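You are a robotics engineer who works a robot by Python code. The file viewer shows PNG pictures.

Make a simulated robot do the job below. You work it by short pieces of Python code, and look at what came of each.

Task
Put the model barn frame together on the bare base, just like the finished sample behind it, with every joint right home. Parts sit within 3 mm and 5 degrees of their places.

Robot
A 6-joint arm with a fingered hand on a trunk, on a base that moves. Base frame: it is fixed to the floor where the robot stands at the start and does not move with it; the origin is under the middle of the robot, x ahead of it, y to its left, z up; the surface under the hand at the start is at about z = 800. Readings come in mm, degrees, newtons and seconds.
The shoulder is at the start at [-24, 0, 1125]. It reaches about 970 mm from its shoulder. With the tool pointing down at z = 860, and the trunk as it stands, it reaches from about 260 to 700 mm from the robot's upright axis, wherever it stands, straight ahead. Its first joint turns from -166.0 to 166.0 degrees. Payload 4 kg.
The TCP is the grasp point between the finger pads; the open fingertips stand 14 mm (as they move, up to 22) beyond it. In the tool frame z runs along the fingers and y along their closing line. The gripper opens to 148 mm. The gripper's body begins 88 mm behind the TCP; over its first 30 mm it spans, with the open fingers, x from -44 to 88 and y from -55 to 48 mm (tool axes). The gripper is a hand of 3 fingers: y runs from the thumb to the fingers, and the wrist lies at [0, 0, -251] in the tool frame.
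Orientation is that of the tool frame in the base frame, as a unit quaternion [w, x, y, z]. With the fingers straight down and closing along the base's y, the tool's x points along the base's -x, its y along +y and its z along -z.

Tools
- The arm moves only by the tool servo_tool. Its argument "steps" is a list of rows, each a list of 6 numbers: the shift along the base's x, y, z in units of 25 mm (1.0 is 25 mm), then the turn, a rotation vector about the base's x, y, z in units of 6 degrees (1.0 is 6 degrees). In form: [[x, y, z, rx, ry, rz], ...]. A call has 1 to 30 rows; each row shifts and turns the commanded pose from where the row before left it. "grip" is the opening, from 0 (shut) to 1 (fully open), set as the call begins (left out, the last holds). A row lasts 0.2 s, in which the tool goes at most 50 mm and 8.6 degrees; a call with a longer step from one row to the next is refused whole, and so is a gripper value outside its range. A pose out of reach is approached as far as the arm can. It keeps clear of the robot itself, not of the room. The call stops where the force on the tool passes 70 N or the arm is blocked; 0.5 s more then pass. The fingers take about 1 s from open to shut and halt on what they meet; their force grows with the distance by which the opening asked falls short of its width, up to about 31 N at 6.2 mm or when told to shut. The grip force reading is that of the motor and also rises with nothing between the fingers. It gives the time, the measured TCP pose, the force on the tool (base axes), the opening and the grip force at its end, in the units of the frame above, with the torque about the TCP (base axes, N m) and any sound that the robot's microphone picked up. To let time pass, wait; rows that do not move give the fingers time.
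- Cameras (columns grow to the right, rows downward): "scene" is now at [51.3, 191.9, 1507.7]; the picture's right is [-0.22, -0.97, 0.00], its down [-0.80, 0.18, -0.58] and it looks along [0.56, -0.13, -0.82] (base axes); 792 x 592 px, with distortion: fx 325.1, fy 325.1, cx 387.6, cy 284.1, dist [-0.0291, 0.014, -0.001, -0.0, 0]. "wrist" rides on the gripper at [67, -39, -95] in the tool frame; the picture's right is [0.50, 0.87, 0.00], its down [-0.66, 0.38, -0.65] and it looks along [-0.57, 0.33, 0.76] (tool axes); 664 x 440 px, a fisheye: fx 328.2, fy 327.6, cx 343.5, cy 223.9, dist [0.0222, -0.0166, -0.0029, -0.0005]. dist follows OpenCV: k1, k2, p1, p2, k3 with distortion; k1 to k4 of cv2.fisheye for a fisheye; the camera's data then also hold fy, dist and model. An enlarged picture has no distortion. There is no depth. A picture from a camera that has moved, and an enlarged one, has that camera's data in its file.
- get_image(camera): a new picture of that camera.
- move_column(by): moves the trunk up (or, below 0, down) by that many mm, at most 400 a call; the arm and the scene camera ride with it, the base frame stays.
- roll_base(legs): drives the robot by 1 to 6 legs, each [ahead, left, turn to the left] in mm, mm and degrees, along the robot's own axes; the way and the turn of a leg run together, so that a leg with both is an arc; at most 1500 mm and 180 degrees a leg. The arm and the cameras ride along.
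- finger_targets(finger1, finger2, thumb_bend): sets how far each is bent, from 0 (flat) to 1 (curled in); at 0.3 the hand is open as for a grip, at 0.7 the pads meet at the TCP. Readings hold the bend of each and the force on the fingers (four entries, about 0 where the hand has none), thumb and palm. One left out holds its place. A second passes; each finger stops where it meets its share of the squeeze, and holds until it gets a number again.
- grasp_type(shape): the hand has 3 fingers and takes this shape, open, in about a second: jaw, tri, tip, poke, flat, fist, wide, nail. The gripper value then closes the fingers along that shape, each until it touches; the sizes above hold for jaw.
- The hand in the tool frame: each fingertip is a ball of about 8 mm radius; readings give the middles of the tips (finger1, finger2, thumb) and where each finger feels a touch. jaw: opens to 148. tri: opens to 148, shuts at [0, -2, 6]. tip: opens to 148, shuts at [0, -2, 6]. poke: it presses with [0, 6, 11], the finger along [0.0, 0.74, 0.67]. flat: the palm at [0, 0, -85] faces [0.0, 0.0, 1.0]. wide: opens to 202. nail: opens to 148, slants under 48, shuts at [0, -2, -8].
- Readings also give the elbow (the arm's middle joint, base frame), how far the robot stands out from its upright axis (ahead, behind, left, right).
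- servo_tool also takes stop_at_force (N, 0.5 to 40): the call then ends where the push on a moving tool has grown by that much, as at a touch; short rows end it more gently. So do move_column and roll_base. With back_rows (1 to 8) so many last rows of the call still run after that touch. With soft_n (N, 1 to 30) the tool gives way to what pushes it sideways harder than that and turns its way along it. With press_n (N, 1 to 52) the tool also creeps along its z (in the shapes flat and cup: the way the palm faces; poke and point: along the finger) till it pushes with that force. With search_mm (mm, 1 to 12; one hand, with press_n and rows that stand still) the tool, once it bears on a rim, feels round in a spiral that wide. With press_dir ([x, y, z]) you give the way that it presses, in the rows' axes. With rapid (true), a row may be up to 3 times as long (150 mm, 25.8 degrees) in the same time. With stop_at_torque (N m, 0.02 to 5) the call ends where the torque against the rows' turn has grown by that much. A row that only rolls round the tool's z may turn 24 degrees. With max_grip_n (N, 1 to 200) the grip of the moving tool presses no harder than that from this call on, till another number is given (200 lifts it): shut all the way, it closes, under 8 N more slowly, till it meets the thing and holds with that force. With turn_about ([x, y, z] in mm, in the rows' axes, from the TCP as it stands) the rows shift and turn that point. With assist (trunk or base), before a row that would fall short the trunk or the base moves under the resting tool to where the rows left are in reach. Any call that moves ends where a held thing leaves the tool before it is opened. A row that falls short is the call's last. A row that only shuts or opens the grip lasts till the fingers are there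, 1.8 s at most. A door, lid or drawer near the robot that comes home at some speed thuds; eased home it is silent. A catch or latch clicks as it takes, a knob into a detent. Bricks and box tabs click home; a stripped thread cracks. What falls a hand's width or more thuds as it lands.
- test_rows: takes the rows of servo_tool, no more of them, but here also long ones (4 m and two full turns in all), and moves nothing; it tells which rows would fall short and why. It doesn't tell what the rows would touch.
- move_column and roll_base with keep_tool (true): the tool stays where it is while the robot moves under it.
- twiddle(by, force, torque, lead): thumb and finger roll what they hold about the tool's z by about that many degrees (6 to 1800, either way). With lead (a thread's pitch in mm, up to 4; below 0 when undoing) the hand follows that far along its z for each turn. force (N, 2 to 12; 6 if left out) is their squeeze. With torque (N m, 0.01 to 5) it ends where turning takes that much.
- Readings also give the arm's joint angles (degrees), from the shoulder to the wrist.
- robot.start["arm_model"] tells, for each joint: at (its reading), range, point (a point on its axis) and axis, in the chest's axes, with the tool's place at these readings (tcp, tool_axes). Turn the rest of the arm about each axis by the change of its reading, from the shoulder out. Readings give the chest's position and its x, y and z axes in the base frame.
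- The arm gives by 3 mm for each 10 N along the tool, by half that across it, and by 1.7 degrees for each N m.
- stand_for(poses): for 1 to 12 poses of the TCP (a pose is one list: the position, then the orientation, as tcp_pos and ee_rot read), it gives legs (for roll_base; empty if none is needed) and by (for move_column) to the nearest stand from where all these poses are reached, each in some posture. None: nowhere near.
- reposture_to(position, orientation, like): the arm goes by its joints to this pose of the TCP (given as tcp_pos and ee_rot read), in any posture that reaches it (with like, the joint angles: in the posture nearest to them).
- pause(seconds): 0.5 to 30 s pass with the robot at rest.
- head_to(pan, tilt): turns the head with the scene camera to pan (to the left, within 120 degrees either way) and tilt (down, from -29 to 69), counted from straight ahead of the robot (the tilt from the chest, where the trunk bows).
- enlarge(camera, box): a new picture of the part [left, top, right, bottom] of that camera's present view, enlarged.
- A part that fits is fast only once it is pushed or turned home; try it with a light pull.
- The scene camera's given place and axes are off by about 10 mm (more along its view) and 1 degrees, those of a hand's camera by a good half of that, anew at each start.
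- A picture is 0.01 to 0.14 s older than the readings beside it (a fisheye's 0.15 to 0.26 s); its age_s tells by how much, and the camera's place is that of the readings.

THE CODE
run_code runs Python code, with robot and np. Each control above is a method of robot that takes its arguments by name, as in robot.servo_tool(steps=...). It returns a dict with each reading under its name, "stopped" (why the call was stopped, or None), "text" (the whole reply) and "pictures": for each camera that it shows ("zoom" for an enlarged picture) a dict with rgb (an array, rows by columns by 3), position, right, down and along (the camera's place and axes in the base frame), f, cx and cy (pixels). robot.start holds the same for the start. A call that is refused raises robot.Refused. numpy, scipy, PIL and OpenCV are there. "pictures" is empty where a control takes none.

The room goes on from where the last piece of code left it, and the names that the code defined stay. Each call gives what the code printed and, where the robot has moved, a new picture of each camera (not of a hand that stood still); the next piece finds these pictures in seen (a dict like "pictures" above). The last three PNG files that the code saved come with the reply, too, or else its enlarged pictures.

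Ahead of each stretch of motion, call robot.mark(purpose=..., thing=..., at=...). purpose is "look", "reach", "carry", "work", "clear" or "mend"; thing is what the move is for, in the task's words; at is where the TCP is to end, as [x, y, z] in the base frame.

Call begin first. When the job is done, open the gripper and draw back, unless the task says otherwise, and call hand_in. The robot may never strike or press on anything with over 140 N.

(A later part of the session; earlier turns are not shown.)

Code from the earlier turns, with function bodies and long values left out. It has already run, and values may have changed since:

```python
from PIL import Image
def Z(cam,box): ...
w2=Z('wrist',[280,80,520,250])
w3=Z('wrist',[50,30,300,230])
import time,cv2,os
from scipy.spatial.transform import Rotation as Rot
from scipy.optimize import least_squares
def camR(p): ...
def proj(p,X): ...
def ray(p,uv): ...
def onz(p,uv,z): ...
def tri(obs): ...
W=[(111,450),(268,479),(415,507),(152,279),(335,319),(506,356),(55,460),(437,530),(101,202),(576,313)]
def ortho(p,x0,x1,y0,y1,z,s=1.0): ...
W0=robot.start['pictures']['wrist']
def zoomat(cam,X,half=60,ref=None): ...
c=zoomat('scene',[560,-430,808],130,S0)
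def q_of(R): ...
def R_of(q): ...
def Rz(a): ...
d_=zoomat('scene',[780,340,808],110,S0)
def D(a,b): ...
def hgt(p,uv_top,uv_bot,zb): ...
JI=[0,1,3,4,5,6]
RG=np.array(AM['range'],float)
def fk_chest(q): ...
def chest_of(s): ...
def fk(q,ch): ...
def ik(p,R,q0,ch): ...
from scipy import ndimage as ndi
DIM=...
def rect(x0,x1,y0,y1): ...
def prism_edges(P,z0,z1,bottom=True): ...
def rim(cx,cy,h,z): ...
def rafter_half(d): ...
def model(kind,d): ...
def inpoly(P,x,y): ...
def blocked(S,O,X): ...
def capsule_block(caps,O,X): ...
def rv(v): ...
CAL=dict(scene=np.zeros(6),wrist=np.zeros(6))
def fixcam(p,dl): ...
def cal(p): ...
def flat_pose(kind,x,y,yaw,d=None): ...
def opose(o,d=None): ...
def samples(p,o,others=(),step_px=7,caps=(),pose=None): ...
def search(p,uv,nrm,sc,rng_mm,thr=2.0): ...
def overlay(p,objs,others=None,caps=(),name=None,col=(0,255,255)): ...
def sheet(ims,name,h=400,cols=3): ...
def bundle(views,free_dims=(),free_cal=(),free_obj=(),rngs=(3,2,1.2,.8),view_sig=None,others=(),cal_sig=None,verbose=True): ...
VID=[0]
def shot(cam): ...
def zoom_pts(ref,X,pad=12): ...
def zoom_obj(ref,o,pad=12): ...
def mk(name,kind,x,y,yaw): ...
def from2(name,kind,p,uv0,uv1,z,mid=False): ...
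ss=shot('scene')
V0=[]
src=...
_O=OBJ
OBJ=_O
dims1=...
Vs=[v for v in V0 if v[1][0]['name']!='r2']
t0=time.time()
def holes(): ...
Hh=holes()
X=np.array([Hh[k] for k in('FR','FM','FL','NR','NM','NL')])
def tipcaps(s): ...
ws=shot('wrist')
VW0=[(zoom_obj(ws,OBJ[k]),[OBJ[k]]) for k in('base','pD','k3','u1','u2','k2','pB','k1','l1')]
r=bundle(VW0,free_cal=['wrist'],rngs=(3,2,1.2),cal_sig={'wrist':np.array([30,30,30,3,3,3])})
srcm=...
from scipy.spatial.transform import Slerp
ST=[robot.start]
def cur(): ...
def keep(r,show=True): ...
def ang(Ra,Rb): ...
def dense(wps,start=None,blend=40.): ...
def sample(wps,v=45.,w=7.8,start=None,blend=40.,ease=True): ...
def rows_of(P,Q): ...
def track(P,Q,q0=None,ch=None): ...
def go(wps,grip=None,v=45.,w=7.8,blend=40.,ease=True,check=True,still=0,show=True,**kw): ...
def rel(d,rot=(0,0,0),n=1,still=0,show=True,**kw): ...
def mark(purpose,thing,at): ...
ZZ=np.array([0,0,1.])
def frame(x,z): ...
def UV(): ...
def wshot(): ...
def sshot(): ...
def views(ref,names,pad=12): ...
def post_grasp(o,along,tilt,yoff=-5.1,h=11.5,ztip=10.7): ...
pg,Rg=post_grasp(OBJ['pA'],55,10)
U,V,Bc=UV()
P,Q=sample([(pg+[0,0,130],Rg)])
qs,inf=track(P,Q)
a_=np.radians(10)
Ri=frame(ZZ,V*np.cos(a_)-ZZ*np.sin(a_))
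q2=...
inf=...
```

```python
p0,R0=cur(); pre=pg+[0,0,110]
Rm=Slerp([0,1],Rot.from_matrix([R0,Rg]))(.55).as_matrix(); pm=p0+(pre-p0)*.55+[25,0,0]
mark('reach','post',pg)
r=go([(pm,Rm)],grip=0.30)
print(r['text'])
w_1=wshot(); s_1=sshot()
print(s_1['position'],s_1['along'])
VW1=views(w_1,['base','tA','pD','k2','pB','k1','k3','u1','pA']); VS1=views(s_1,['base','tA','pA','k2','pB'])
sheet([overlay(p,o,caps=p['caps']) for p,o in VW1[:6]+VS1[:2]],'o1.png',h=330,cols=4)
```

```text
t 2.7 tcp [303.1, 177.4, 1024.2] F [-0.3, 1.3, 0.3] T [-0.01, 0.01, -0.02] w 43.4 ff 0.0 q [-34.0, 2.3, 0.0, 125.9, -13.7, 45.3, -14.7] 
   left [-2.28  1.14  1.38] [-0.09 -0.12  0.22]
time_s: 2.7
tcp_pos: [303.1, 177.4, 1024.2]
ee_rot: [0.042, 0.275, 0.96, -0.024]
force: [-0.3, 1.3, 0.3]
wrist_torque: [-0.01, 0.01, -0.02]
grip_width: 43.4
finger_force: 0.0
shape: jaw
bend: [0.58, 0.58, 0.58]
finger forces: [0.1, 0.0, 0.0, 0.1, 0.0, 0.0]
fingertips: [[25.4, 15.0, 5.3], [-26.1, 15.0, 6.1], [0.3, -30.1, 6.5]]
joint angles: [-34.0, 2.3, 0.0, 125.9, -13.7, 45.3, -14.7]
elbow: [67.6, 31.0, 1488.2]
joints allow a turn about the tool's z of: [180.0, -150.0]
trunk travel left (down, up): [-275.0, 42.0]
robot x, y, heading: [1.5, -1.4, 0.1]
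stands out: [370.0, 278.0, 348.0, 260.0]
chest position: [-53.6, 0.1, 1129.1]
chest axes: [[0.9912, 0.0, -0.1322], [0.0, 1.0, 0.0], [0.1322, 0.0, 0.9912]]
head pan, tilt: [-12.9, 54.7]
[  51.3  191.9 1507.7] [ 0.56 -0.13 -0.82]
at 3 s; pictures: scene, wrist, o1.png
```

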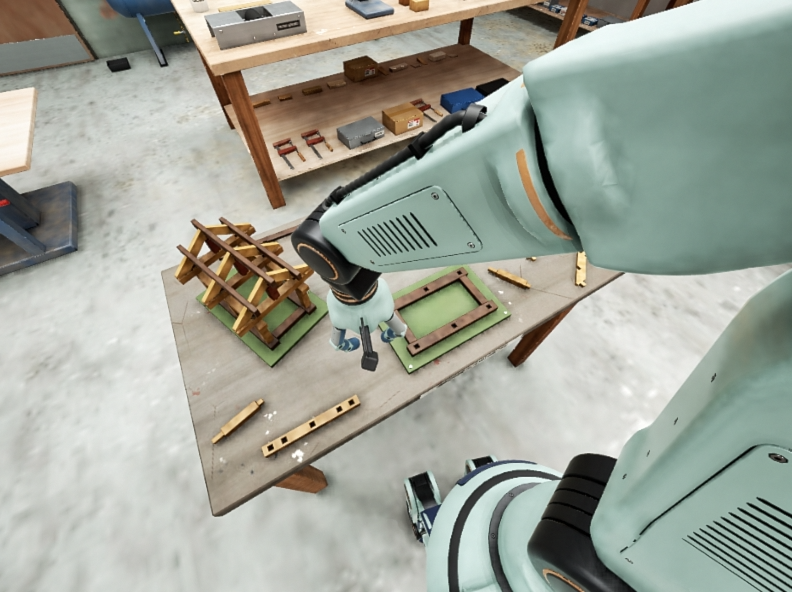

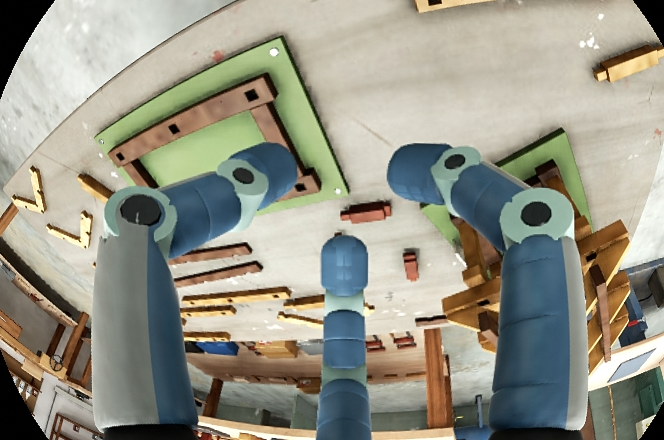

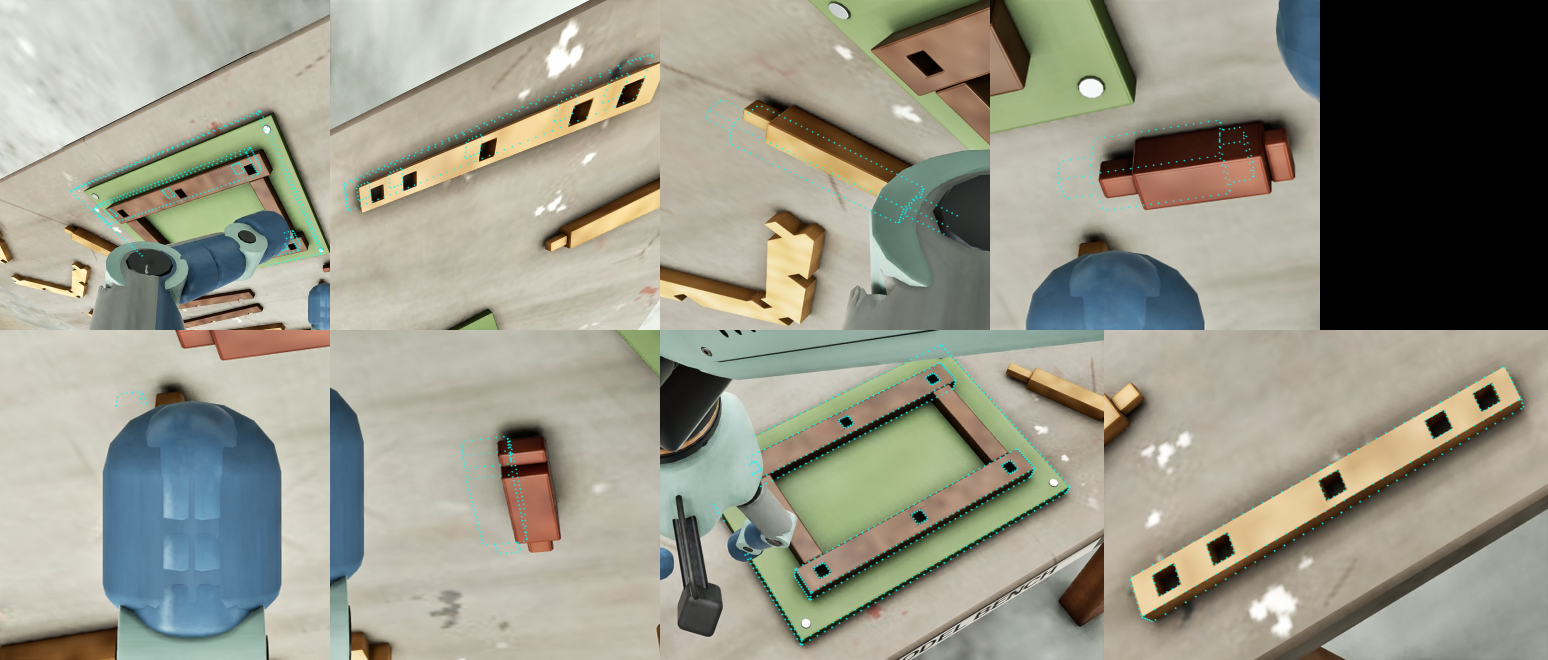

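```python
def cen(k,x=0,z=0): R,t=opose(OBJ[k]); return t+R[:,0]*x+[0,0,z]
X=np.array([Hh['NL'],Hh['NM'],Hh['NR'],Hh['FL'],cen('k2',21.4),cen('k1',21.4),cen('pA',39)])
uv=np.array([(251,96),(174,129),(120,156),(301,186),(368,212),(411,265),(634,62)],float)
r=least_squares(lambda x:np.r_[(proj(fixcam(w_1,x),X)-uv).ravel()*np.repeat([1,1,1,1,.5,.5,.3],2),x/np.array([30,30,30,2,2,2])],np.zeros(6)); print(r.x,r.fun[:14])
def tipcaps(s):
    R=R_of(s['ee_rot']); t=np.array(s['tcp_pos']); caps=[]
    for T,az in zip(np.array(s['fingertips'],float),(30,150,-90)):
        e=np.array([np.cos(np.radians(az)),np.sin(np.radians(az)),0]); r=T@e; B=e*33+[0,0,-88]; K=e*(50+.17*r)+[0,0,-31-.1*max(0,r-30)]
        caps+=[(R@T+t,R@K+t,13.),(R@K+t,R@B+t,13.)]
    caps.append((R@np.array([0,0,-125.])+t,R@np.array([0,0,-250.])+t,48.))
    return caps
cw0=CAL['wrist'].copy(); CAL['wrist']=r.x
w_1['caps']=tipcaps(ST[0]); VW1=views(w_1,['base','tA','k2','k1','u1','u2','pA','l1','r2'])
bundle(VW1,free_cal=['wrist'],rngs=(3,2,1.2),cal_sig={'wrist':np.array([50,50,50,5,5,5])}); cw1=CAL['wrist'].copy(); print(cw1)
sheet([overlay(p,o,caps=p['caps']) for p,o in VW1[:8]],'o1.png',h=330,cols=4)
OBS=[(ws,fixcam(ws,cw0)),(w_1,fixcam(w_1,cw1))]; SOBS=[(ss,cal(ss))]
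def handeye(OBS,SOBS):
    c0=np.array([400,0,805.])
    def T(x,p):
        Rw=Rz(x[3]); return (p['position']-c0)@Rw.T*(1+x[4]/100)+c0+x[:3], camR(p)@Rw.T
    def res(x):
        r=[]
        for L,dl in((OBS,x[5:11]),(SOBS,x[11:17])):
            for raw,fit in L:
                a=fixcam(raw,dl); pos,R=T(x,fit); r+=[(a['position']-pos)/.5,np.degrees(Rot.from_matrix(camR(a).T@R).as_rotvec())/.1]
        return np.concatenate(r+[x[5:11]/np.array([4,4,5,.5,.5,.5]),x[11:17]/np.array([7,7,10,.8,.8,.8])])
    s=least_squares(res,np.zeros(17)); print('x',s.x,'\nsd',np.sqrt(np.diag(np.linalg.inv(s.jac.T@s.jac))),'\nres',s.fun); return s.x
x=handeye(OBS,SOBS)
```

```text
[ -4.97 -10.27   0.58  -1.72  -0.82  -0.36] [ 0.22 -0.62 -0.34 -0.14  0.42  0.23 -0.27  0.81 -0.1  -0.35  0.29 -0.21 -0.45  0.29]
fit: [('w12', 'base', 334, 0.23), ('w12', 'tA', 150, 0.22), ('w12', 'k2', 143, 0.14), ('w12', 'k1', 128, 0.14), ('w12', 'u1', 7, 0.49), ('w12', 'u2', 16, 0.49), ('w12', 'pA', 38, 0.64), ('w12', 'l1', 26, 0.51), ('w12', 'r2', 273, 0.36)]
[-2.6  -7.33  1.03 -1.12 -1.1  -0.72]
x [ 9.75 -1.85 -2.16 -0.01  1.33 -1.66 -0.17  4.36 -0.9  -0.76 -0.44 -1.91 -8.08 -3.04 -0.37 -0.38  0.29] 
sd [2.53 2.09 4.02 0.23 0.49 2.84 3.47 3.89 0.07 0.17 0.17 3.4  3.19 5.37 0.1  0.16 0.21] 
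res [-0.16 -0.45 -1.44 -2.62 -3.66 -0.14  0.22  0.45  1.5   4.49  2.09  0.37 -0.06 -0.01 -0.06 -0.09 -0.04  0.   -0.42 -0.04  0.87 -1.8  -1.53 -0.88 -0.27 -1.15
 -0.3  -0.47 -0.48  0.36]
at 3 s; pictures: o1.png
```

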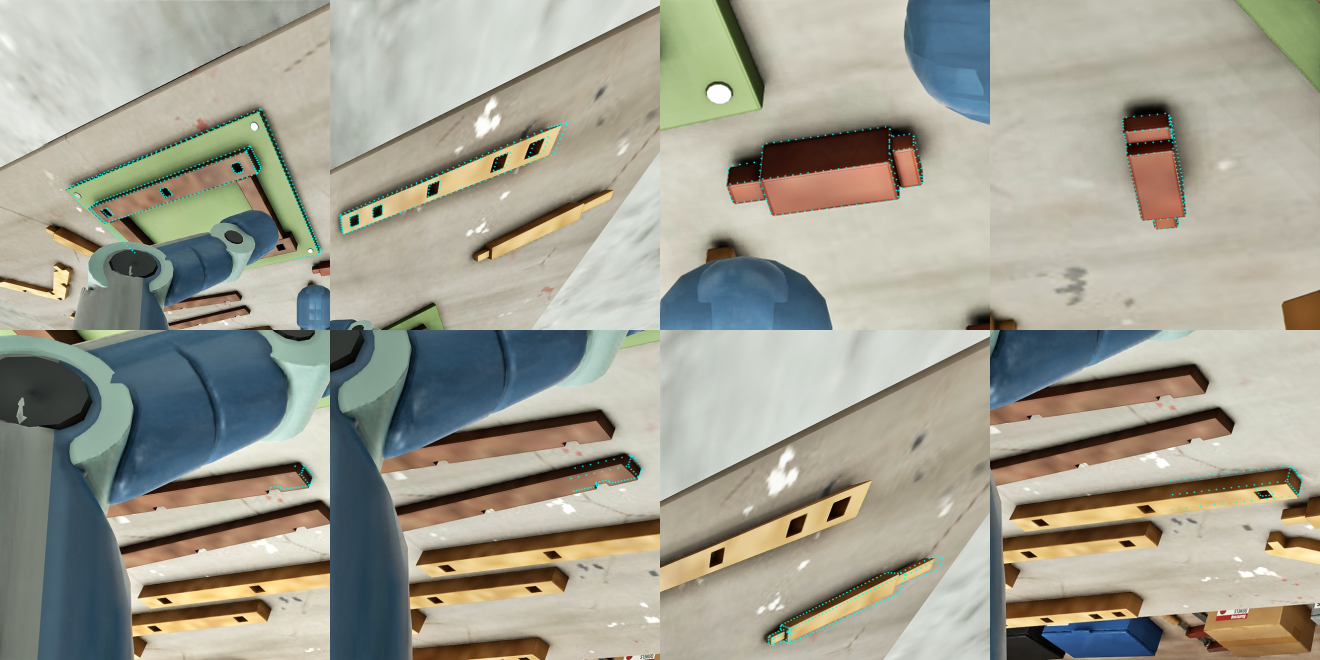

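```python
def apply_sim(x):
    c0=np.array([400,0,805.]); s=1+x[4]/100
    for o in OBJ.values():
        if 'xyw' in o:
            p=Rz(x[3])@(np.r_[o['xyw'][:2],805]-c0)*s+c0+x[:3]; o['xyw']=np.r_[p[:2],o['xyw'][2]+x[3]]
    z=(DIM['zt']-805)*s+805+x[2]
    for k in DIM: DIM[k]*=s
    DIM['zt']=z; CAL['wrist']=x[5:11].copy(); CAL['scene']=x[11:17].copy()
apply_sim(x)
pg,Rg=post_grasp(OBJ['pA'],55,10); print(pg)
mark('reach','post',pg)
r=go([(pg+[0,0,90],Rg)],still=1)
w_2=wshot(); s_2=sshot()
VW2=views(w_2,['pA','tA','base','k2']); 
sheet([overlay(p,o,caps=p['caps']) for p,o in VW2[:4]],'o1.png',h=400,cols=4)
print(ST[0]['chest position'],ST[0]['fingertips'])
```

```text
[270.23 476.48 824.87]
t 5.2 tcp [267.7, 479.1, 914.4] F [-0.4, -0.2, -0.2] T [0.01, 0.01, 0.0] w 44.7 ff 0.0 q [-63.2, 42.6, 0.0, 84.7, -18.8, 56.1, 42.7] 
   left [ 2.53 -2.62  0.47] [ 0.08  0.19 -0.04]
[-53.7, -0.2, 1129.1] [[25.1, 14.7, 6.3], [-26.1, 15.0, 6.1], [0.3, -30.1, 6.5]]
at 5 s; pictures: scene, wrist, o1.png
```

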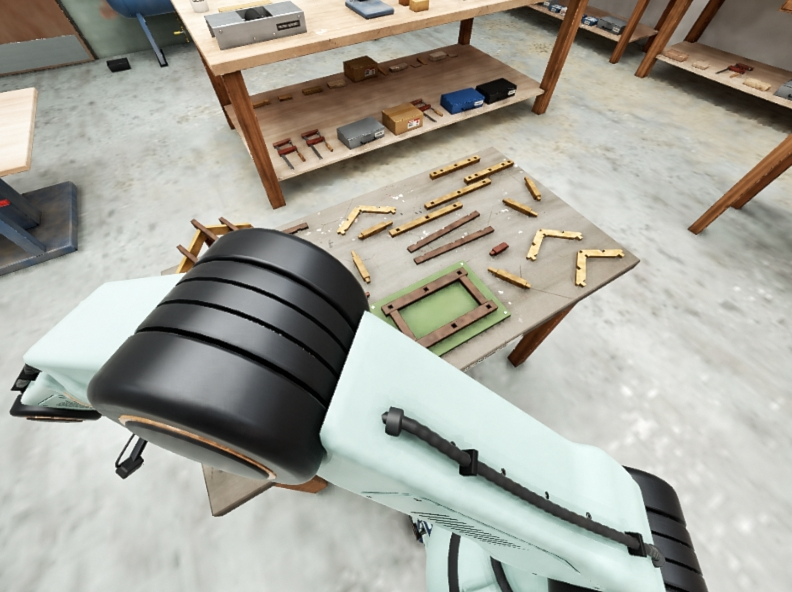

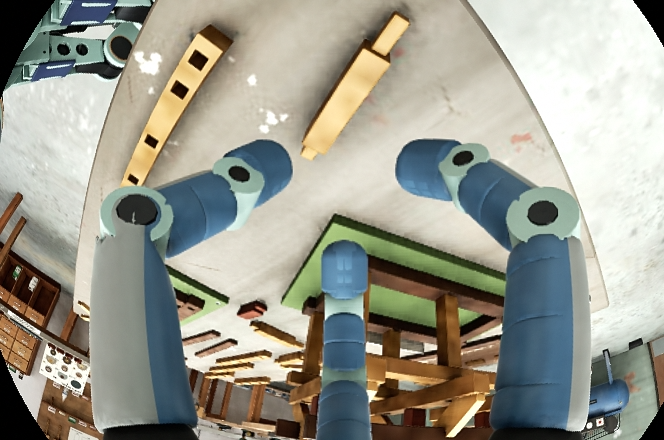

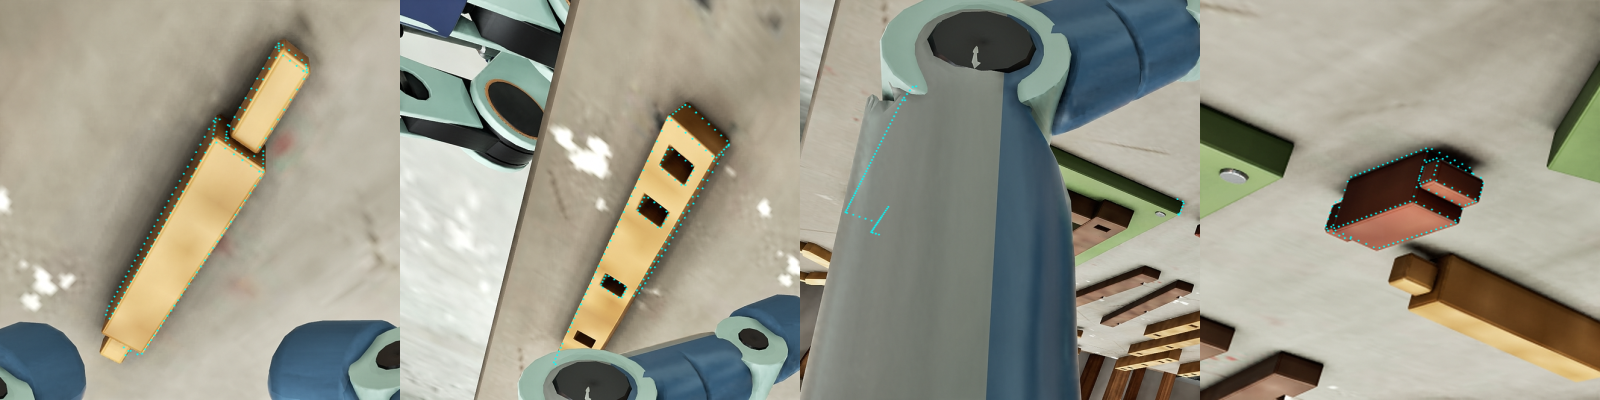

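```python
zz=zoom_pts(s_2,[[400,-390,810],[540,-600,810],[560,-420,810],[420,-600,810]]); 
Image.fromarray(overlay(zz,[OBJ['r2']])).save('o1.png')
zz_c=cal(zz)
z_r=Z('wrist',[0,0,170,130])
```

```text
at 5 s; pictures: o1.png
```

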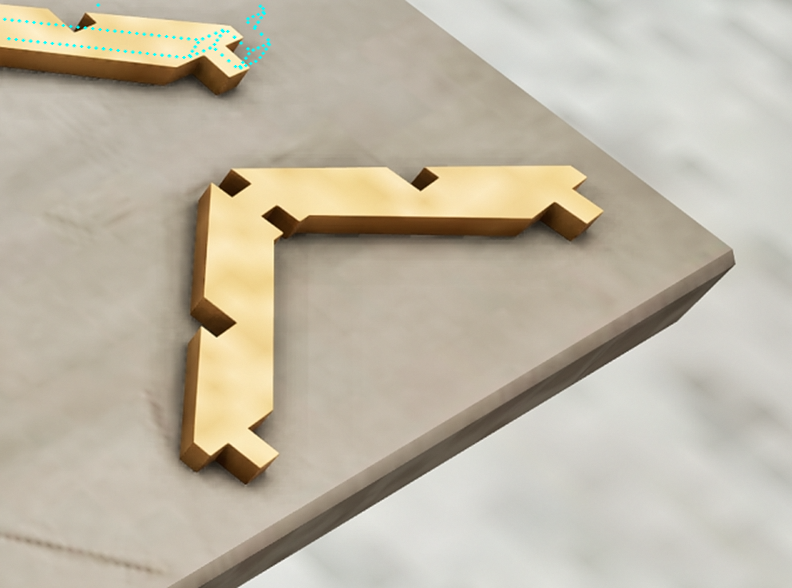

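```python
zt=DIM['zt']
from2('r3','rafter',zz_c,(208,457),(587,178),zt+9,True)
c['cam']='scene'; from2('r2','rafter',cal(c),(181,388),(542,230),zt+9,True)
d_['cam']='scene'; d_['vid']=1; A,B=onz(cal(d_),[(518,258),(255,353)],zt+9); e=(A-B)/np.linalg.norm(A-B); print(np.linalg.norm(A-B))
cc=B+np.array([-e[1],e[0],0])*(DIM['uw']/2-DIM['ud']); mk('u3','purlin',cc[0],cc[1],np.degrees(np.arctan2(e[1],e[0])))
VS2=views(s_2,['r1','r2','r3','pE','pF','pD'])
for v in VS2[:3]: bundle([v],free_obj=v[1],rngs=(4,2.5,1.5))
rd=['r_e','r_eh','r_tw','r_tl','r_f','r_ix','r_iy','r_sx','r_sy','r_nx','r_ny','r_top','r_n0','r_n1','r_nf']
bundle(VS2[:3],free_obj=[v[1][0] for v in VS2[:3]],free_dims=rd+['rt'],rngs=(2,1.2,.8))
VW1b=[v for v in VW1 if v[1][0]['name'] in('base','tA','k2','k1','r2','pA')]
VW2b=[v for v in VW2 if v[1][0]['name'] in('pA','tA','k2')]
ALL=[v for v in V0 if v[1][0]['name'] not in('r2',)]+VS2[1:3]+VW0+VW1b+VW2b
t0=time.time()
r=bundle(ALL,free_dims=['zt','pw','pL','pitch','a','b','tL','lL','uL','sL','bL','bW','kL','r_e'],free_cal=['scene','wrist'],free_obj=[o for k,o in OBJ.items() if k!='u3'],rngs=(3,1.5,1.0),view_sig=(.4,.1))
print(time.time()-t0,CAL,{k:round(float(v),2) for k,v in DIM.items()}); print(r['VD']); print(r['sd'][:26])
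sheet([overlay(p,o,caps=p.get('caps',())) for p,o in VS2[:3]+VW2b[:2]]+[overlay(d_,[OBJ['u3']])],'o1.png',h=380,cols=3)
```

```text
104.75414395222955
fit: [('s15', 'r1', 383, 0.16)]
fit: [('s15', 'r2', 423, 0.2)]
fit: [('s15', 'r3', 431, 0.22)]
fit: [('s15', 'r1', 370, 0.05), ('s15', 'r2', 416, 0.06), ('s15', 'r3', 424, 0.05)]
fit: [('s1', 'base', 574, 0.11), ('s1', 'pA', 186, 0.07), ('s1', 'tA', 219, 0.05), ('s1', 'pB', 190, 0.09), ('s1', 'k1', 133, 0.15), ('s1', 'k2', 138, 0.09), ('s1', 'pC', 191, 0.1), ('s1', 'pD', 175, 0.11), ('s1', 'pE', 197, 0.11), ('s1', 'pF', 190, 0.07), ('s1', 'k3', 139, 0.08), ('s1', 'l1', 200, 0.06), ('s1', 'l2', 204, 0.06), ('s1', 'tB', 237, 0.07), ('s1', 'tC', 239, 0.05), ('s1', 'u1', 169, 0.03), ('s1', 'u2', 172, 0.05), ('s1', 'r1', 380, 0.04), ('s15', 'r2', 417, 0.05), ('s15', 'r3', 428, 0.04), ('w11', 'base', 516, 0.17), ('w11', 'pD', 134, 0.26), ('w11', 'k3', 141, 0.13), ('w11', 'u1', 107, 0.07), ('w11', 'u2', 115, 0.12), ('w11', 'k2', 138, 0.09), ('w11', 'pB', 187, 0.07), ('w11', 'k1', 123, 0.09), ('w11', 'l1', 163, 0.07), ('w12', 'base', 355, 0.13), ('w12', 'tA', 173, 0.06), ('w12', 'k2', 143, 0.1), ('w12', 'k1', 128, 0.15), ('w12', 'pA', 161, 0.06), ('w12', 'r2', 125, 0.17), ('w14', 'pA', 157, 0.1), ('w14', 'tA', 165, 0.08), ('w14', 'k2', 117, 0.1)]
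162.10163140296936 {'scene': array([-2.89, -6.99, -3.12, -0.45, -0.36,  0.25]), 'wrist': array([-3.25, -0.78,  4.56, -0.75, -0.43, -0.23])} {'zt': 801.46, 'pw': 17.38, 'pL': 79.29, 'pt': 9.08, 'ps': 12.77, 'pl': 24.86, 'kL': 43.4, 'kg': 7.88, 'kt': 6.93, 'ks': 12.79, 'tL': 206.57, 'tw': 19.69, 'th': 17.08, 'hh': 10.95, 'a': 59.85, 'b': 87.76, 'pitch': 104.65, 'lL': 258.22, 'sL': 248.37, 'sw': 25.5, 'sh': 15.77, 'bh': 11.32, 'bL': 298.76, 'bW': 199.21, 'uL': 268.77, 'uw': 13.5, 'ut': 9.11, 'un': 11.22, 'ud': 3.94, 'rt': 9.44, 'r_e': 101.71, 'r_eh': 6.54, 'r_tw': 9.88, 'r_tl': 11.93, 'r_f': 69.83, 'r_ix': 9.37, 'r_iy': 43.99, 'r_sx': 4.38, 'r_sy': 52.92, 'r_nx': 5.39, 'r_ny': 63.79, 'r_top': 71.95, 'r_n0': 49.5, 'r_n1': 60.23, 'r_nf': 28.84, 'lh': 13.63, 'lw': 19.89}
{1: array([-0.01,  0.  ,  0.03,  0.01, -0.02,  0.02]), 11: array([ 0.93,  0.17, -0.08,  0.06,  0.2 ,  0.03]), 12: array([-1.31,  0.46,  0.2 , -0.  , -0.12, -0.05]), 14: array([ 0.35, -0.64, -0.09, -0.09, -0.09,  0.  ]), 15: array([-0.  , -0.02, -0.03, -0.02,  0.02, -0.01])}
[3.05 0.03 0.1  0.14 0.08 0.1  0.24 0.3  0.32 0.47 0.37 0.27 0.08 0.15 1.26 1.84 2.89 0.09 0.1  0.11 1.05 2.17 2.39 0.06 0.08 0.08]
at 5 s; pictures: o1.png
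```

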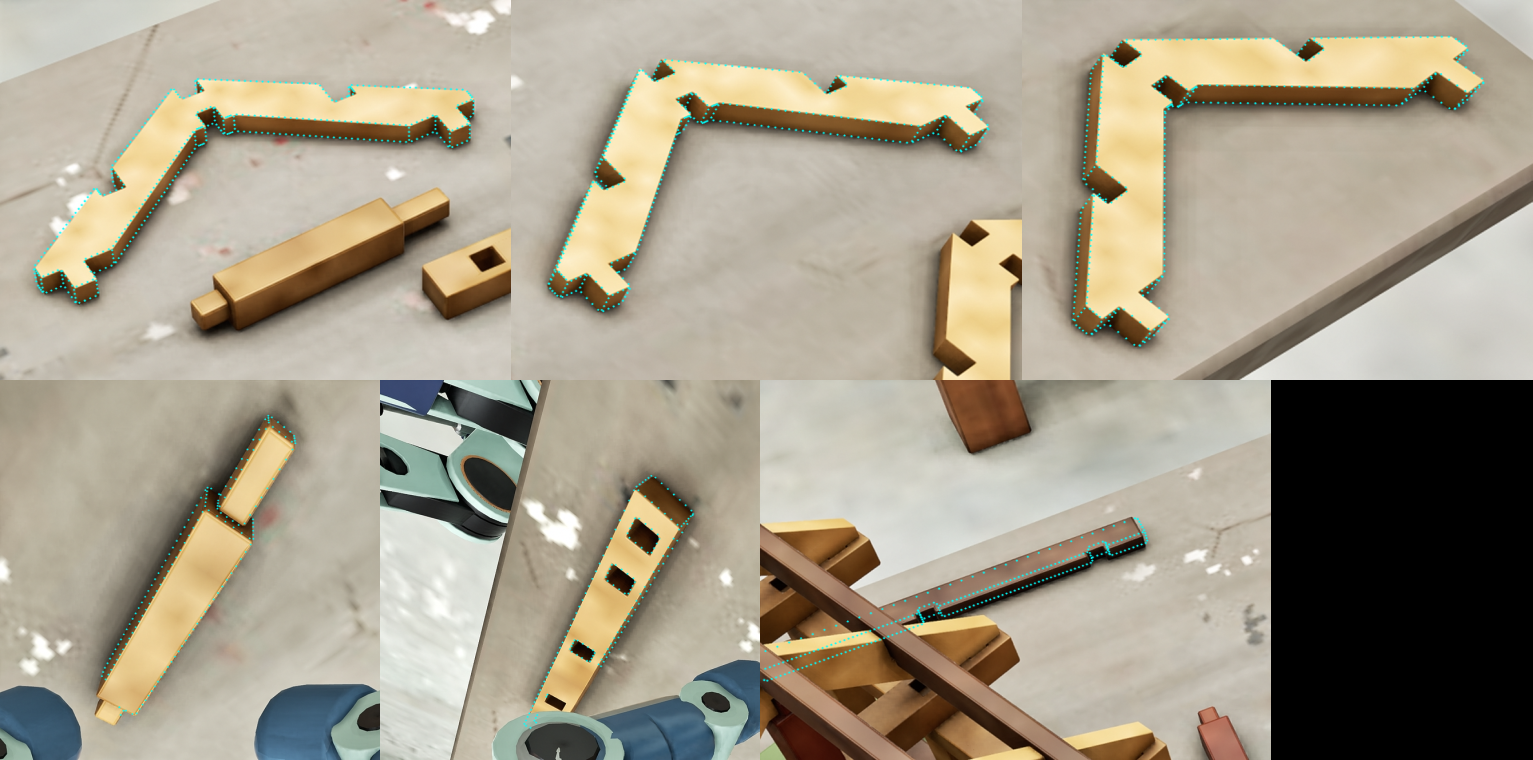

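```python
def toolcam(p,s):
    R=R_of(s['ee_rot']); t=np.array(s['tcp_pos']); q=cal(p); q=dict(q); q['position']=(q['position']-t)@R
    for k in('right','down','along'): q[k]=q[k]@R
    return q
tc=toolcam(w_2,w_2['st']); print(tc['position'],tc['right'],tc['along'])
def onplane(p,uv,n,d0):
    d=ray(p,uv); n=np.array(n,float); t=(d0-p['position']@n)/(d@n); return p['position']+d*t[:,None]
print('thumb',onplane(tc,[(137,210),(239,174)],[1,0,0],9))
n1=np.array([.5,-.866,0]); X=onplane(tc,[(542,212),(462,158)],n1,9); print('f1',np.c_[X@[.866,.5,0],X[:,2]])
tc0=toolcam(ws,robot.start); print('open thumb',onplane(tc0,[(96,209),(121,126)],[1,0,0],9))
zf=robot.enlarge(camera='wrist',box=[190,110,500,330])['pictures']['zoom']; zf['cam']='wrist'; tz=toolcam(zf,ST[0])
im=np.ascontiguousarray(zf['rgb']).copy()
for az in(30,150,-90):
    T=np.array([30*np.cos(np.radians(az)),30*np.sin(np.radians(az)),6]); e=T-tz['position']; e/=np.linalg.norm(e); a1=np.cross(e,[0,0,1]); a1/=np.linalg.norm(a1); a2=np.cross(e,a1)
    th=np.linspace(0,6.283,60)[:,None]; uv=proj(tz,T+8*(np.cos(th)*a1+np.sin(th)*a2)); cv2.polylines(im,[np.round(uv).astype(np.int32)],True,(255,255,0),1)
Image.fromarray(im).save('o1.png')
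```

```text
[ 62.61 -39.5  -91.82] [0.5  0.87 0.01] [-0.58  0.33  0.75]
thumb [[  9.   -58.22 -46.02]
 [  9.   -41.15 -20.61]]
f1 [[ 51.89 -42.15]
 [ 41.09 -11.07]]
open thumb [[  9.   -68.1  -49.76]
 [  9.   -78.78 -21.88]]
at 5 s; pictures: o1.png
```

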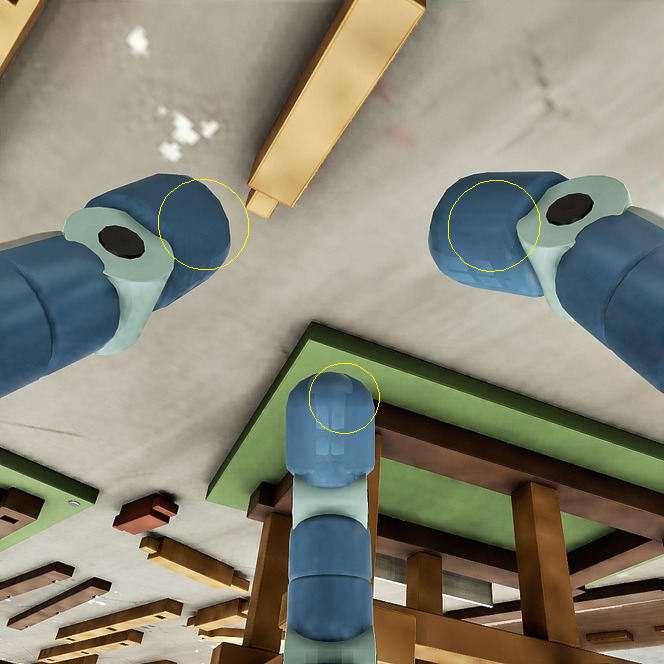

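```python
def disc(p,uv,r=20):
    g=cv2.cvtColor(np.ascontiguousarray(p['rgb']),cv2.COLOR_RGB2GRAY).astype(float); x,y=uv
    m=np.zeros_like(g,bool); m[y-r:y+r,x-r:x+r]=g[y-r:y+r,x-r:x+r]<85
    lab,n=ndi.label(m); k=lab[y+3,x+3] or lab[y,x-4]; mm=ndi.binary_fill_holes(ndi.binary_closing(lab==k,iterations=2)); c=ndi.center_of_mass(mm); return np.array([c[1],c[0]]),int(mm.sum())
PA=[(ws,(96,209),(594,210),24),(ws,(121,126),(567,126),14),(w_2,(137,210),(542,212),24),(w_2,(239,174),(462,158),14),(w_1,(141,210),(536,214),24),(w_1,(243,176),(455,161),14)]
for p,a1,a2,r_ in PA: print(disc(p,a1,r_),disc(p,a2,r_))
print(robot.start['fingertips'],w_1['st']['fingertips'],w_2['st']['fingertips'])
zo=[v for v in (w3,)]
sheet([ws['rgb'][60:440],w_2['rgb'][60:440]],'o1.png',h=570,cols=1)
```

```text
(array([ 99.14, 209.7 ]), 1207) (array([593.95, 211.23]), 630)
(array([121.26, 125.96]), 223) (array([566.32, 125.91]), 230)
(array([139.15, 210.87]), 1166) (array([542.27, 212.81]), 597)
(array([238.9 , 173.36]), 260) (array([462.63, 157.75]), 239)
(array([143.04, 211.26]), 1191) (array([535.56, 213.6 ]), 589)
(array([243.14, 175.43]), 263) (array([454.33, 161.11]), 236)
[[70.6, 40.8, 6.3], [-71.0, 40.9, 6.3], [0.4, -81.8, 5.4]] [[25.4, 15.0, 5.3], [-26.1, 15.0, 6.1], [0.3, -30.1, 6.5]] [[25.1, 14.7, 6.3], [-26.1, 15.0, 6.1], [0.3, -30.1, 6.5]]
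at 5 s; pictures: o1.png
```

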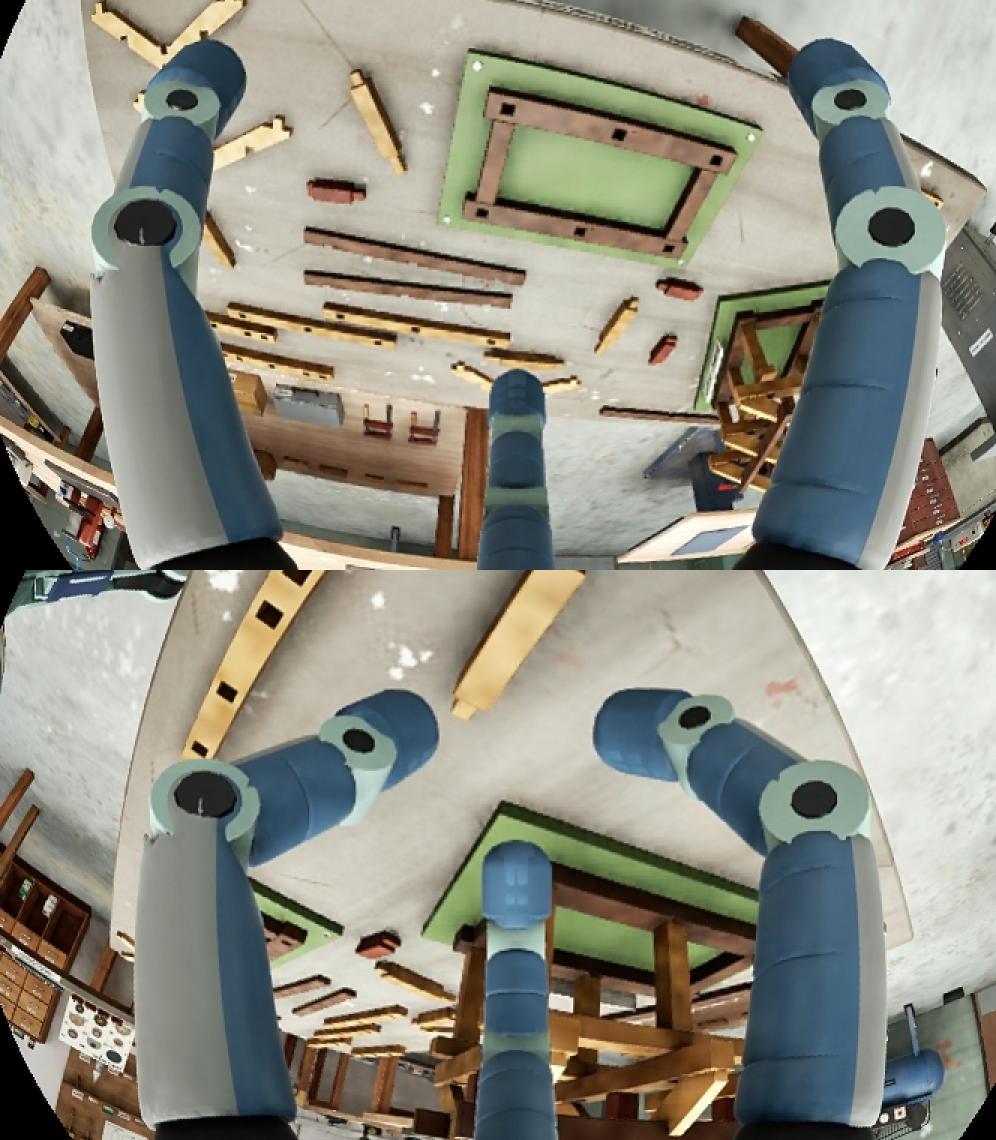

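```python
def symres(dl):
    R=R_of(robot.start['ee_rot']); t=np.array(robot.start['tcp_pos']); q=fixcam(ws,dl)
    # nominal tool pose from the camera's given pose
    uv=proj(q,np.array([[9,-78.8,-21.9],[72.74,31.6,-21.9],[-71,41,6]])@R.T+t); return uv
for dx in(-3.25,0,.7,1.2):
    dl=CAL['wrist'].copy(); dl[0]=dx; uv=symres(dl); print(dx,uv[:2,0].mean(),uv[0,1]-uv[1,1],uv[2,0])
CAL['wrist'][0]=0.5; CAL['wrist'][5]=-0.1
old=OBJ['pA']['xyw'].copy()
bundle(VW2b[:1],free_obj=[OBJ['pA']],rngs=(4,2,1)); print(old,OBJ['pA']['xyw'])
pg,Rg=post_grasp(OBJ['pA'],55,9,yoff=-6.3,h=12,ztip=6); print(pg)
mark('reach','post',pg)
r=go([(pg+[0,0,24],Rg)])
w_3=wshot(); VW3=views(w_3,['pA']); bundle(VW3,free_obj=[OBJ['pA']],rngs=(4,2,1)); print(OBJ['pA']['xyw'])
overlay(VW3[0][0],[OBJ['pA']],caps=w_3['caps'],name='o1.png'); print(ST[0]['fingertips'])
```

```text
-3.25 360.1948967861988 -5.147025652657774 355.85261659885754
0 351.7744057390299 -2.1209770456426185 349.9509054535073
0.7 349.96210829365737 -1.4677446305188937 348.6793219088665
1.2 348.66773863568557 -1.0009614889706882 347.7709970143776
fit: [('w14', 'pA', 177, 0.08)]
[294.58 426.97 122.03] [296.7  430.16 122.07]
[272.34 480.9  819.39]
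t 6.0 tcp [273.9, 481.2, 845.0] F [0.3, -0.1, -0.3] T [0.02, 0.01, 0.01] w 44.7 ff 0.1 q [-61.5, 49.5, 0.0, 84.0, -19.4, 49.2, 43.0] 
   left [-1.56 -0.3  -1.61] [ 0.13 -0.02 -0.06]
fit: [('w16', 'pA', 151, 0.08)]
[296.64 427.09 121.96]
[[25.1, 14.7, 6.3], [-26.1, 15.0, 6.1], [0.3, -30.1, 6.5]]
at 6 s; pictures: scene, wrist, o1.png
```

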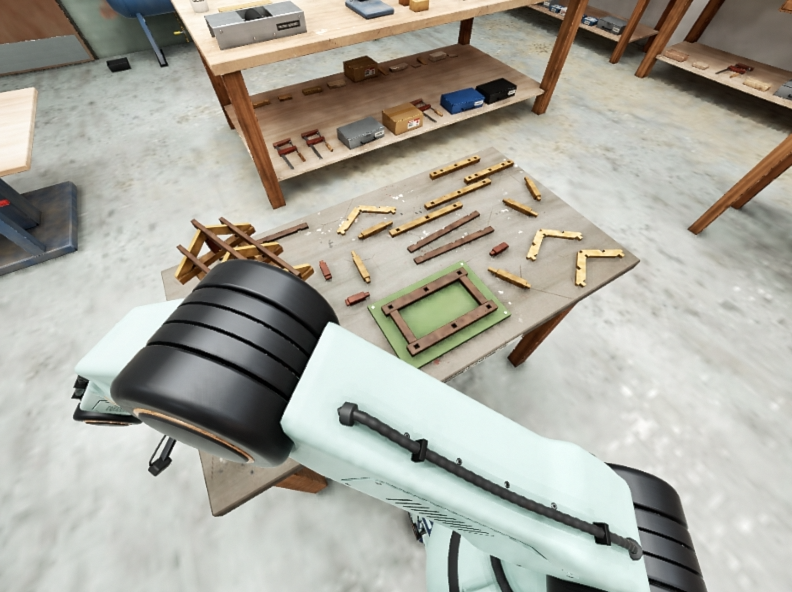

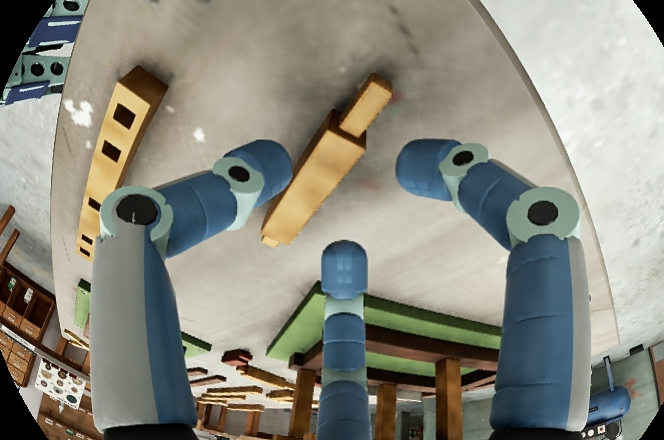

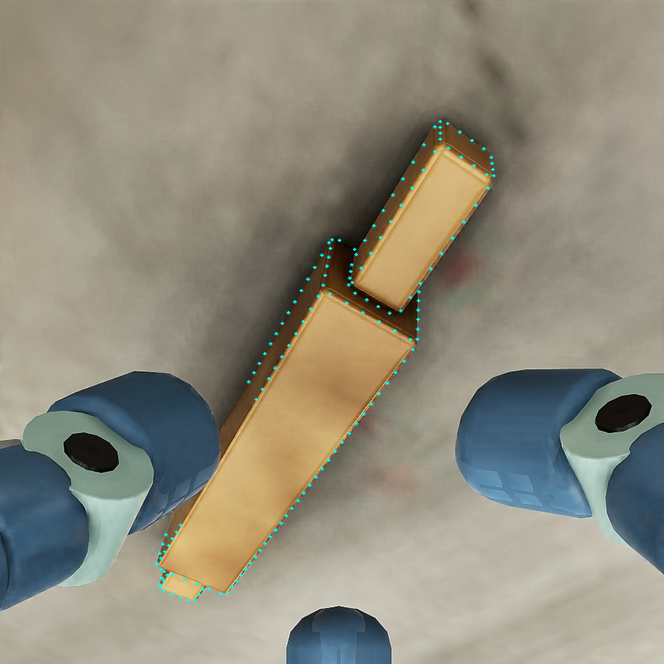

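```python
ws['st']=robot.start
for p in (W0,ws,w_1,w_2,w_3):
    s=p.get('st',robot.start); R=R_of(s['ee_rot']); t=np.array(s['tcp_pos']); 
    Rc=camR(p)@R
    f=fk(np.array(s['joint angles']),chest_of(s))
    print((p['position']-t)@R, np.round(Rc.ravel(),4).tolist(), 'fk-read',f[0]-t, np.degrees(Rot.from_matrix(f[1]@R.T).as_rotvec()))
for i in range(3):
    r=robot.get_image(camera='wrist'); print(r['pictures']['wrist']['position'],[k for k in r.keys()])
```

```text
[ 65.28 -40.06 -94.42] [0.4974, 0.8675, -0.0007, -0.656, 0.3756, -0.6546, -0.5676, 0.3261, 0.7559] fk-read [ 1.77  0.11 -0.71] [ 0.11  0.05 -0.03]
[ 65.28 -40.06 -94.42] [0.4974, 0.8675, -0.0007, -0.656, 0.3756, -0.6546, -0.5676, 0.3261, 0.7559] fk-read [ 1.77  0.11 -0.71] [ 0.11  0.05 -0.03]
[ 66.02 -38.91 -95.95] [0.501, 0.8655, -0.0006, -0.6557, 0.3791, -0.6529, -0.5649, 0.3275, 0.7574] fk-read [0.85 0.01 0.31] [-0.01  0.01  0.04]
[ 66.3  -37.89 -95.79] [0.5021, 0.8648, -0.0009, -0.6548, 0.3795, -0.6536, -0.5649, 0.3287, 0.7568] fk-read [ 0.25  0.35 -0.42] [-0.05  0.04  0.  ]
[ 66.06 -38.46 -94.47] [0.4985, 0.8669, 0.0002, -0.6548, 0.3767, -0.6552, -0.5681, 0.3265, 0.7554] fk-read [ 0.56  0.15 -0.51] [-0.04  0.   -0.03]
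[198.8 528.8 927.9] ['stopped', 'text', 'taken', 'pictures']
[198.8 528.8 927.9] ['stopped', 'text', 'taken', 'pictures']
[198.8 528.8 927.9] ['stopped', 'text', 'taken', 'pictures']
at 6 s; pictures: none, as the robot has not moved
```

```python
Rn=np.mean([camR(p)@R_of(p['st']['ee_rot']) for p in(ws,w_1,w_2,w_3)],0); print(Rn.round(4))
ph=np.arcsin(.6543); Rn=np.array([[.5,np.sqrt(.75),0],[0,0,0],[-np.sqrt(.75)*np.sin(ph),.5*np.sin(ph),np.cos(ph)]]); Rn[1]=np.cross(Rn[2],Rn[0]); print(Rn.round(4))
PN=np.array([66.5,-38.4,-95.])
def camtool(p):
    R=camR(p).T@Rn; return p['position']-R@PN,R
def nomcam(p,dl=None):
    q=dict(p); q['position']=PN.copy(); q['right'],q['down'],q['along']=Rn; return fixcam(q,CAL['wrist'] if dl is None else dl)
def colc(p,row,x0,x1):
    a=p['rgb'][row-1:row+2,x0:x1].astype(float).mean(0); m=(a[:,2]-a[:,0]>25); i=np.where(m)[0]; return x0+(i[0]+i[-1])/2,i[-1]-i[0]
for row in(400,420,450,560,600): print(row,colc(zf,row,270,400))
zb=robot.enlarge(camera='wrist',box=[300,340,390,440])['pictures']['zoom']; print(zb['f'],zb['cx'],zb['cy'])
for row in(400,500,600): print(row,colc(zb,row,100,560))
def sres(x):
    dl=CAL['wrist'].copy(); dl[[0,4,5]]=x
    uv=proj(nomcam(ws,dl),[[9,-78.8,-21.9],[72.74,31.6,-21.9]]); r=[(uv[:,0].mean()-343.8)/.4,(uv[0,1]-uv[1,1])/.4]
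    e=np.array([-.866,.5,0]); n=np.array([.5,.866,0])
    for p,row,x0,x1,dep in((zf,450,270,400,139),(zf,560,270,400,130),(zb,600,100,560,125)):
        q=nomcam(p,dl); X=q['position']+ray(q,(colc(p,row,x0,x1)[0],row))[0]*dep; r.append(X@n/.2)
    return np.r_[r,(x[1]+.43)/.15]
s=least_squares(sres,[0,-.4,0]); print(s.x,s.fun)
CAL['wrist'][[0,4,5]]=s.x
for vv in (VW2b[:1],VW3):
    o=dict(OBJ['pA']); o.pop('xyw'); o['R'],o['t']=opose(OBJ['pA']); o['c']=[40,0,0]; o['prior']=(o['R'].copy(),o['t'].copy(),20,.1*np.array([1,1,30]))
    bundle([(vv[0][0],[o])],free_obj=[o],rngs=(4,2,1,.7)); print(o['t'],np.degrees(np.arctan2(o['R'][1,0],o['R'][0,0])))
print(camtool(w_3)[0],cur()[0],OBJ['pA'])
```

```text
[[ 0.5   0.87 -0.  ]
 [-0.66  0.38 -0.65]
 [-0.57  0.33  0.76]]
[[ 0.5   0.87  0.  ]
 [-0.65  0.38 -0.65]
 [-0.57  0.33  0.76]]
400 (np.float64(330.0), np.int64(84))
420 (np.float64(330.0), np.int64(88))
450 (np.float64(329.5), np.int64(87))
560 (np.float64(330.0), np.int64(80))
600 (np.float64(329.5), np.int64(83))
1635.0 322.7 -603.5
400 (np.float64(328.0), np.int64(272))
500 (np.float64(328.0), np.int64(294))
600 (np.float64(326.0), np.int64(310))
[ 0.41 -0.31 -0.05] [ 1.18  0.55 -0.07  0.73  0.61  0.79]
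fit: [('w14', 'pA', 177, 0.06)]
[296.81 430.53 810.21] 122.02776761187296
fit: [('w16', 'pA', 153, 0.05)]
[297.05 427.1  809.59] 122.01065662223918
[274.15 480.56 844.67] [273.9 481.2 845. ] {'name': 'pA', 'kind': 'post', 'xyw': array([296.64, 427.09, 121.96])}
at 6 s; pictures: 120_zoom.png
```

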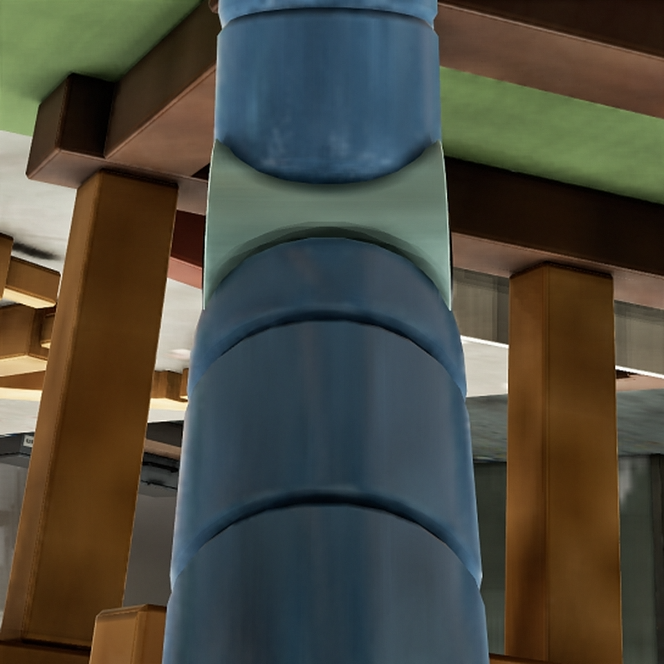

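```python
def fit6(vv,o0,st=20,sr=(.1,.1,3),rngs=(4,2,1,.7),c=(40,0,0)):
    o=dict(o0); o['R'],o['t']=opose(o0); o.pop('xyw',None); o['c']=list(c); o['prior']=(o['R'].copy(),o['t'].copy(),st,np.array(sr))
    r=bundle([(p,[o]) for p,_ in vv],free_obj=[o],rngs=rngs); o['sd']=r['sd']; return o
w_3b=wshot(); vv=views(w_3b,['pA']); o=fit6(vv,OBJ['pA']); print(o['t'],vv[0][0]['position'],VW3[0][0]['position'],vv[0][0]['age_s'],VW3[0][0]['age_s'],VW2b[0][0]['age_s'])
print(VW2b[0][0]['position'],w_2['position'],camtool(w_2)[0],w_2['st']['tcp_pos'])
o=fit6([(w_2,0)],OBJ['pA']); print('raw2',o['t']); o=fit6([(w_3,0)],OBJ['pA']); print('raw3',o['t'])
vt=views(w_3b,['tA']); o=fit6(vt,OBJ['tA'],c=(0,0,0)); print('tie3',o['t']); o=fit6(VW2b[1:2],OBJ['tA'],c=(0,0,0)); print('tie2',o['t'],OBJ['tA']['xyw'])
Image.fromarray(np.concatenate([overlay(VW2b[0][0],[OBJ['pA']])[::2,::2],overlay(vv[0][0],[OBJ['pA']])[::2,::2]],1)).save('o1.png')
```

```text
fit: [('w17', 'pA', 97, 0.07)]
[300.35 423.83 809.61] [198.8 528.8 927.9] [198.8 528.7 927.9] 0.234 0.251 0.238
[191.8 528.5 996.9] [191.8 528.5 996.9] [268.22 479.59 915.11] [267.7, 479.1, 914.4]
fit: [('w14', 'pA', 86, 0.12)]
raw2 [296.32 430.29 810.31]
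fit: [('w16', 'pA', 99, 0.07)]
raw3 [294.82 429.95 808.22]
fit: [('w17', 'tA', 175, 0.06)]
tie3 [228.14 318.9  808.73]
fit: [('w14', 'tA', 141, 0.09)]
tie2 [229.81 319.26 808.64] [227.43 316.29 -73.21]
at 6 s; pictures: o1.png
```

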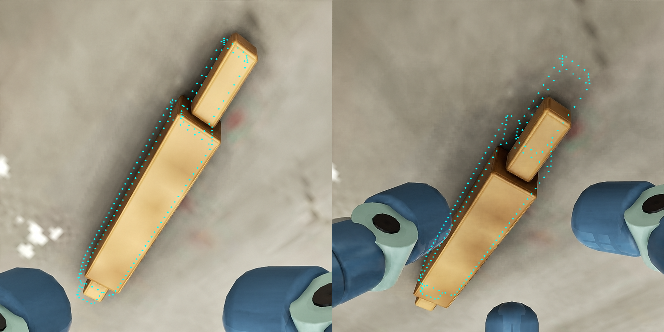

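```python
w_3c=wshot()
A=np.concatenate([p['rgb'][0:300,60:460] for p in (w_3,w_3b,w_3c)],1)
Image.fromarray(cv2.resize(A,None,fx=1.3,fy=1.3)).save('o1.png')
r=robot.get_image(camera='wrist'); print(r['text'],r['taken'])
print({k:v for k,v in vv[0][0].items() if k not in('rgb','lab','caps')}); print({k:v for k,v in VW3[0][0].items() if k not in('rgb','lab','caps')})
Image.fromarray(np.concatenate([VW3[0][0]['rgb'],vv[0][0]['rgb']],1)).save('o2.png')
print(OBJ['pA'],DIM['zt'])
```

```text
taken 
{'position': array([198.8, 528.8, 927.9]), 'right': array([ 0.47,  0.88, -0.08]), 'down': array([ 0.61, -0.26,  0.75]), 'along': array([ 0.64, -0.4 , -0.66]), 'f': 752.1, 'cx': 356.9, 'cy': 565.7, 'age_s': 0.234, 'cam': 'wrist', 'vid': 17}
{'position': array([198.8, 528.7, 927.9]), 'right': array([ 0.47,  0.88, -0.08]), 'down': array([ 0.61, -0.26,  0.75]), 'along': array([ 0.64, -0.4 , -0.66]), 'f': 741.3, 'cx': 336.3, 'cy': 569.8, 'age_s': 0.251, 'cam': 'wrist', 'vid': 16}
{'name': 'pA', 'kind': 'post', 'xyw': array([296.64, 427.09, 121.96])} 801.4595323963861
at 6 s; pictures: o1.png, o2.png
```

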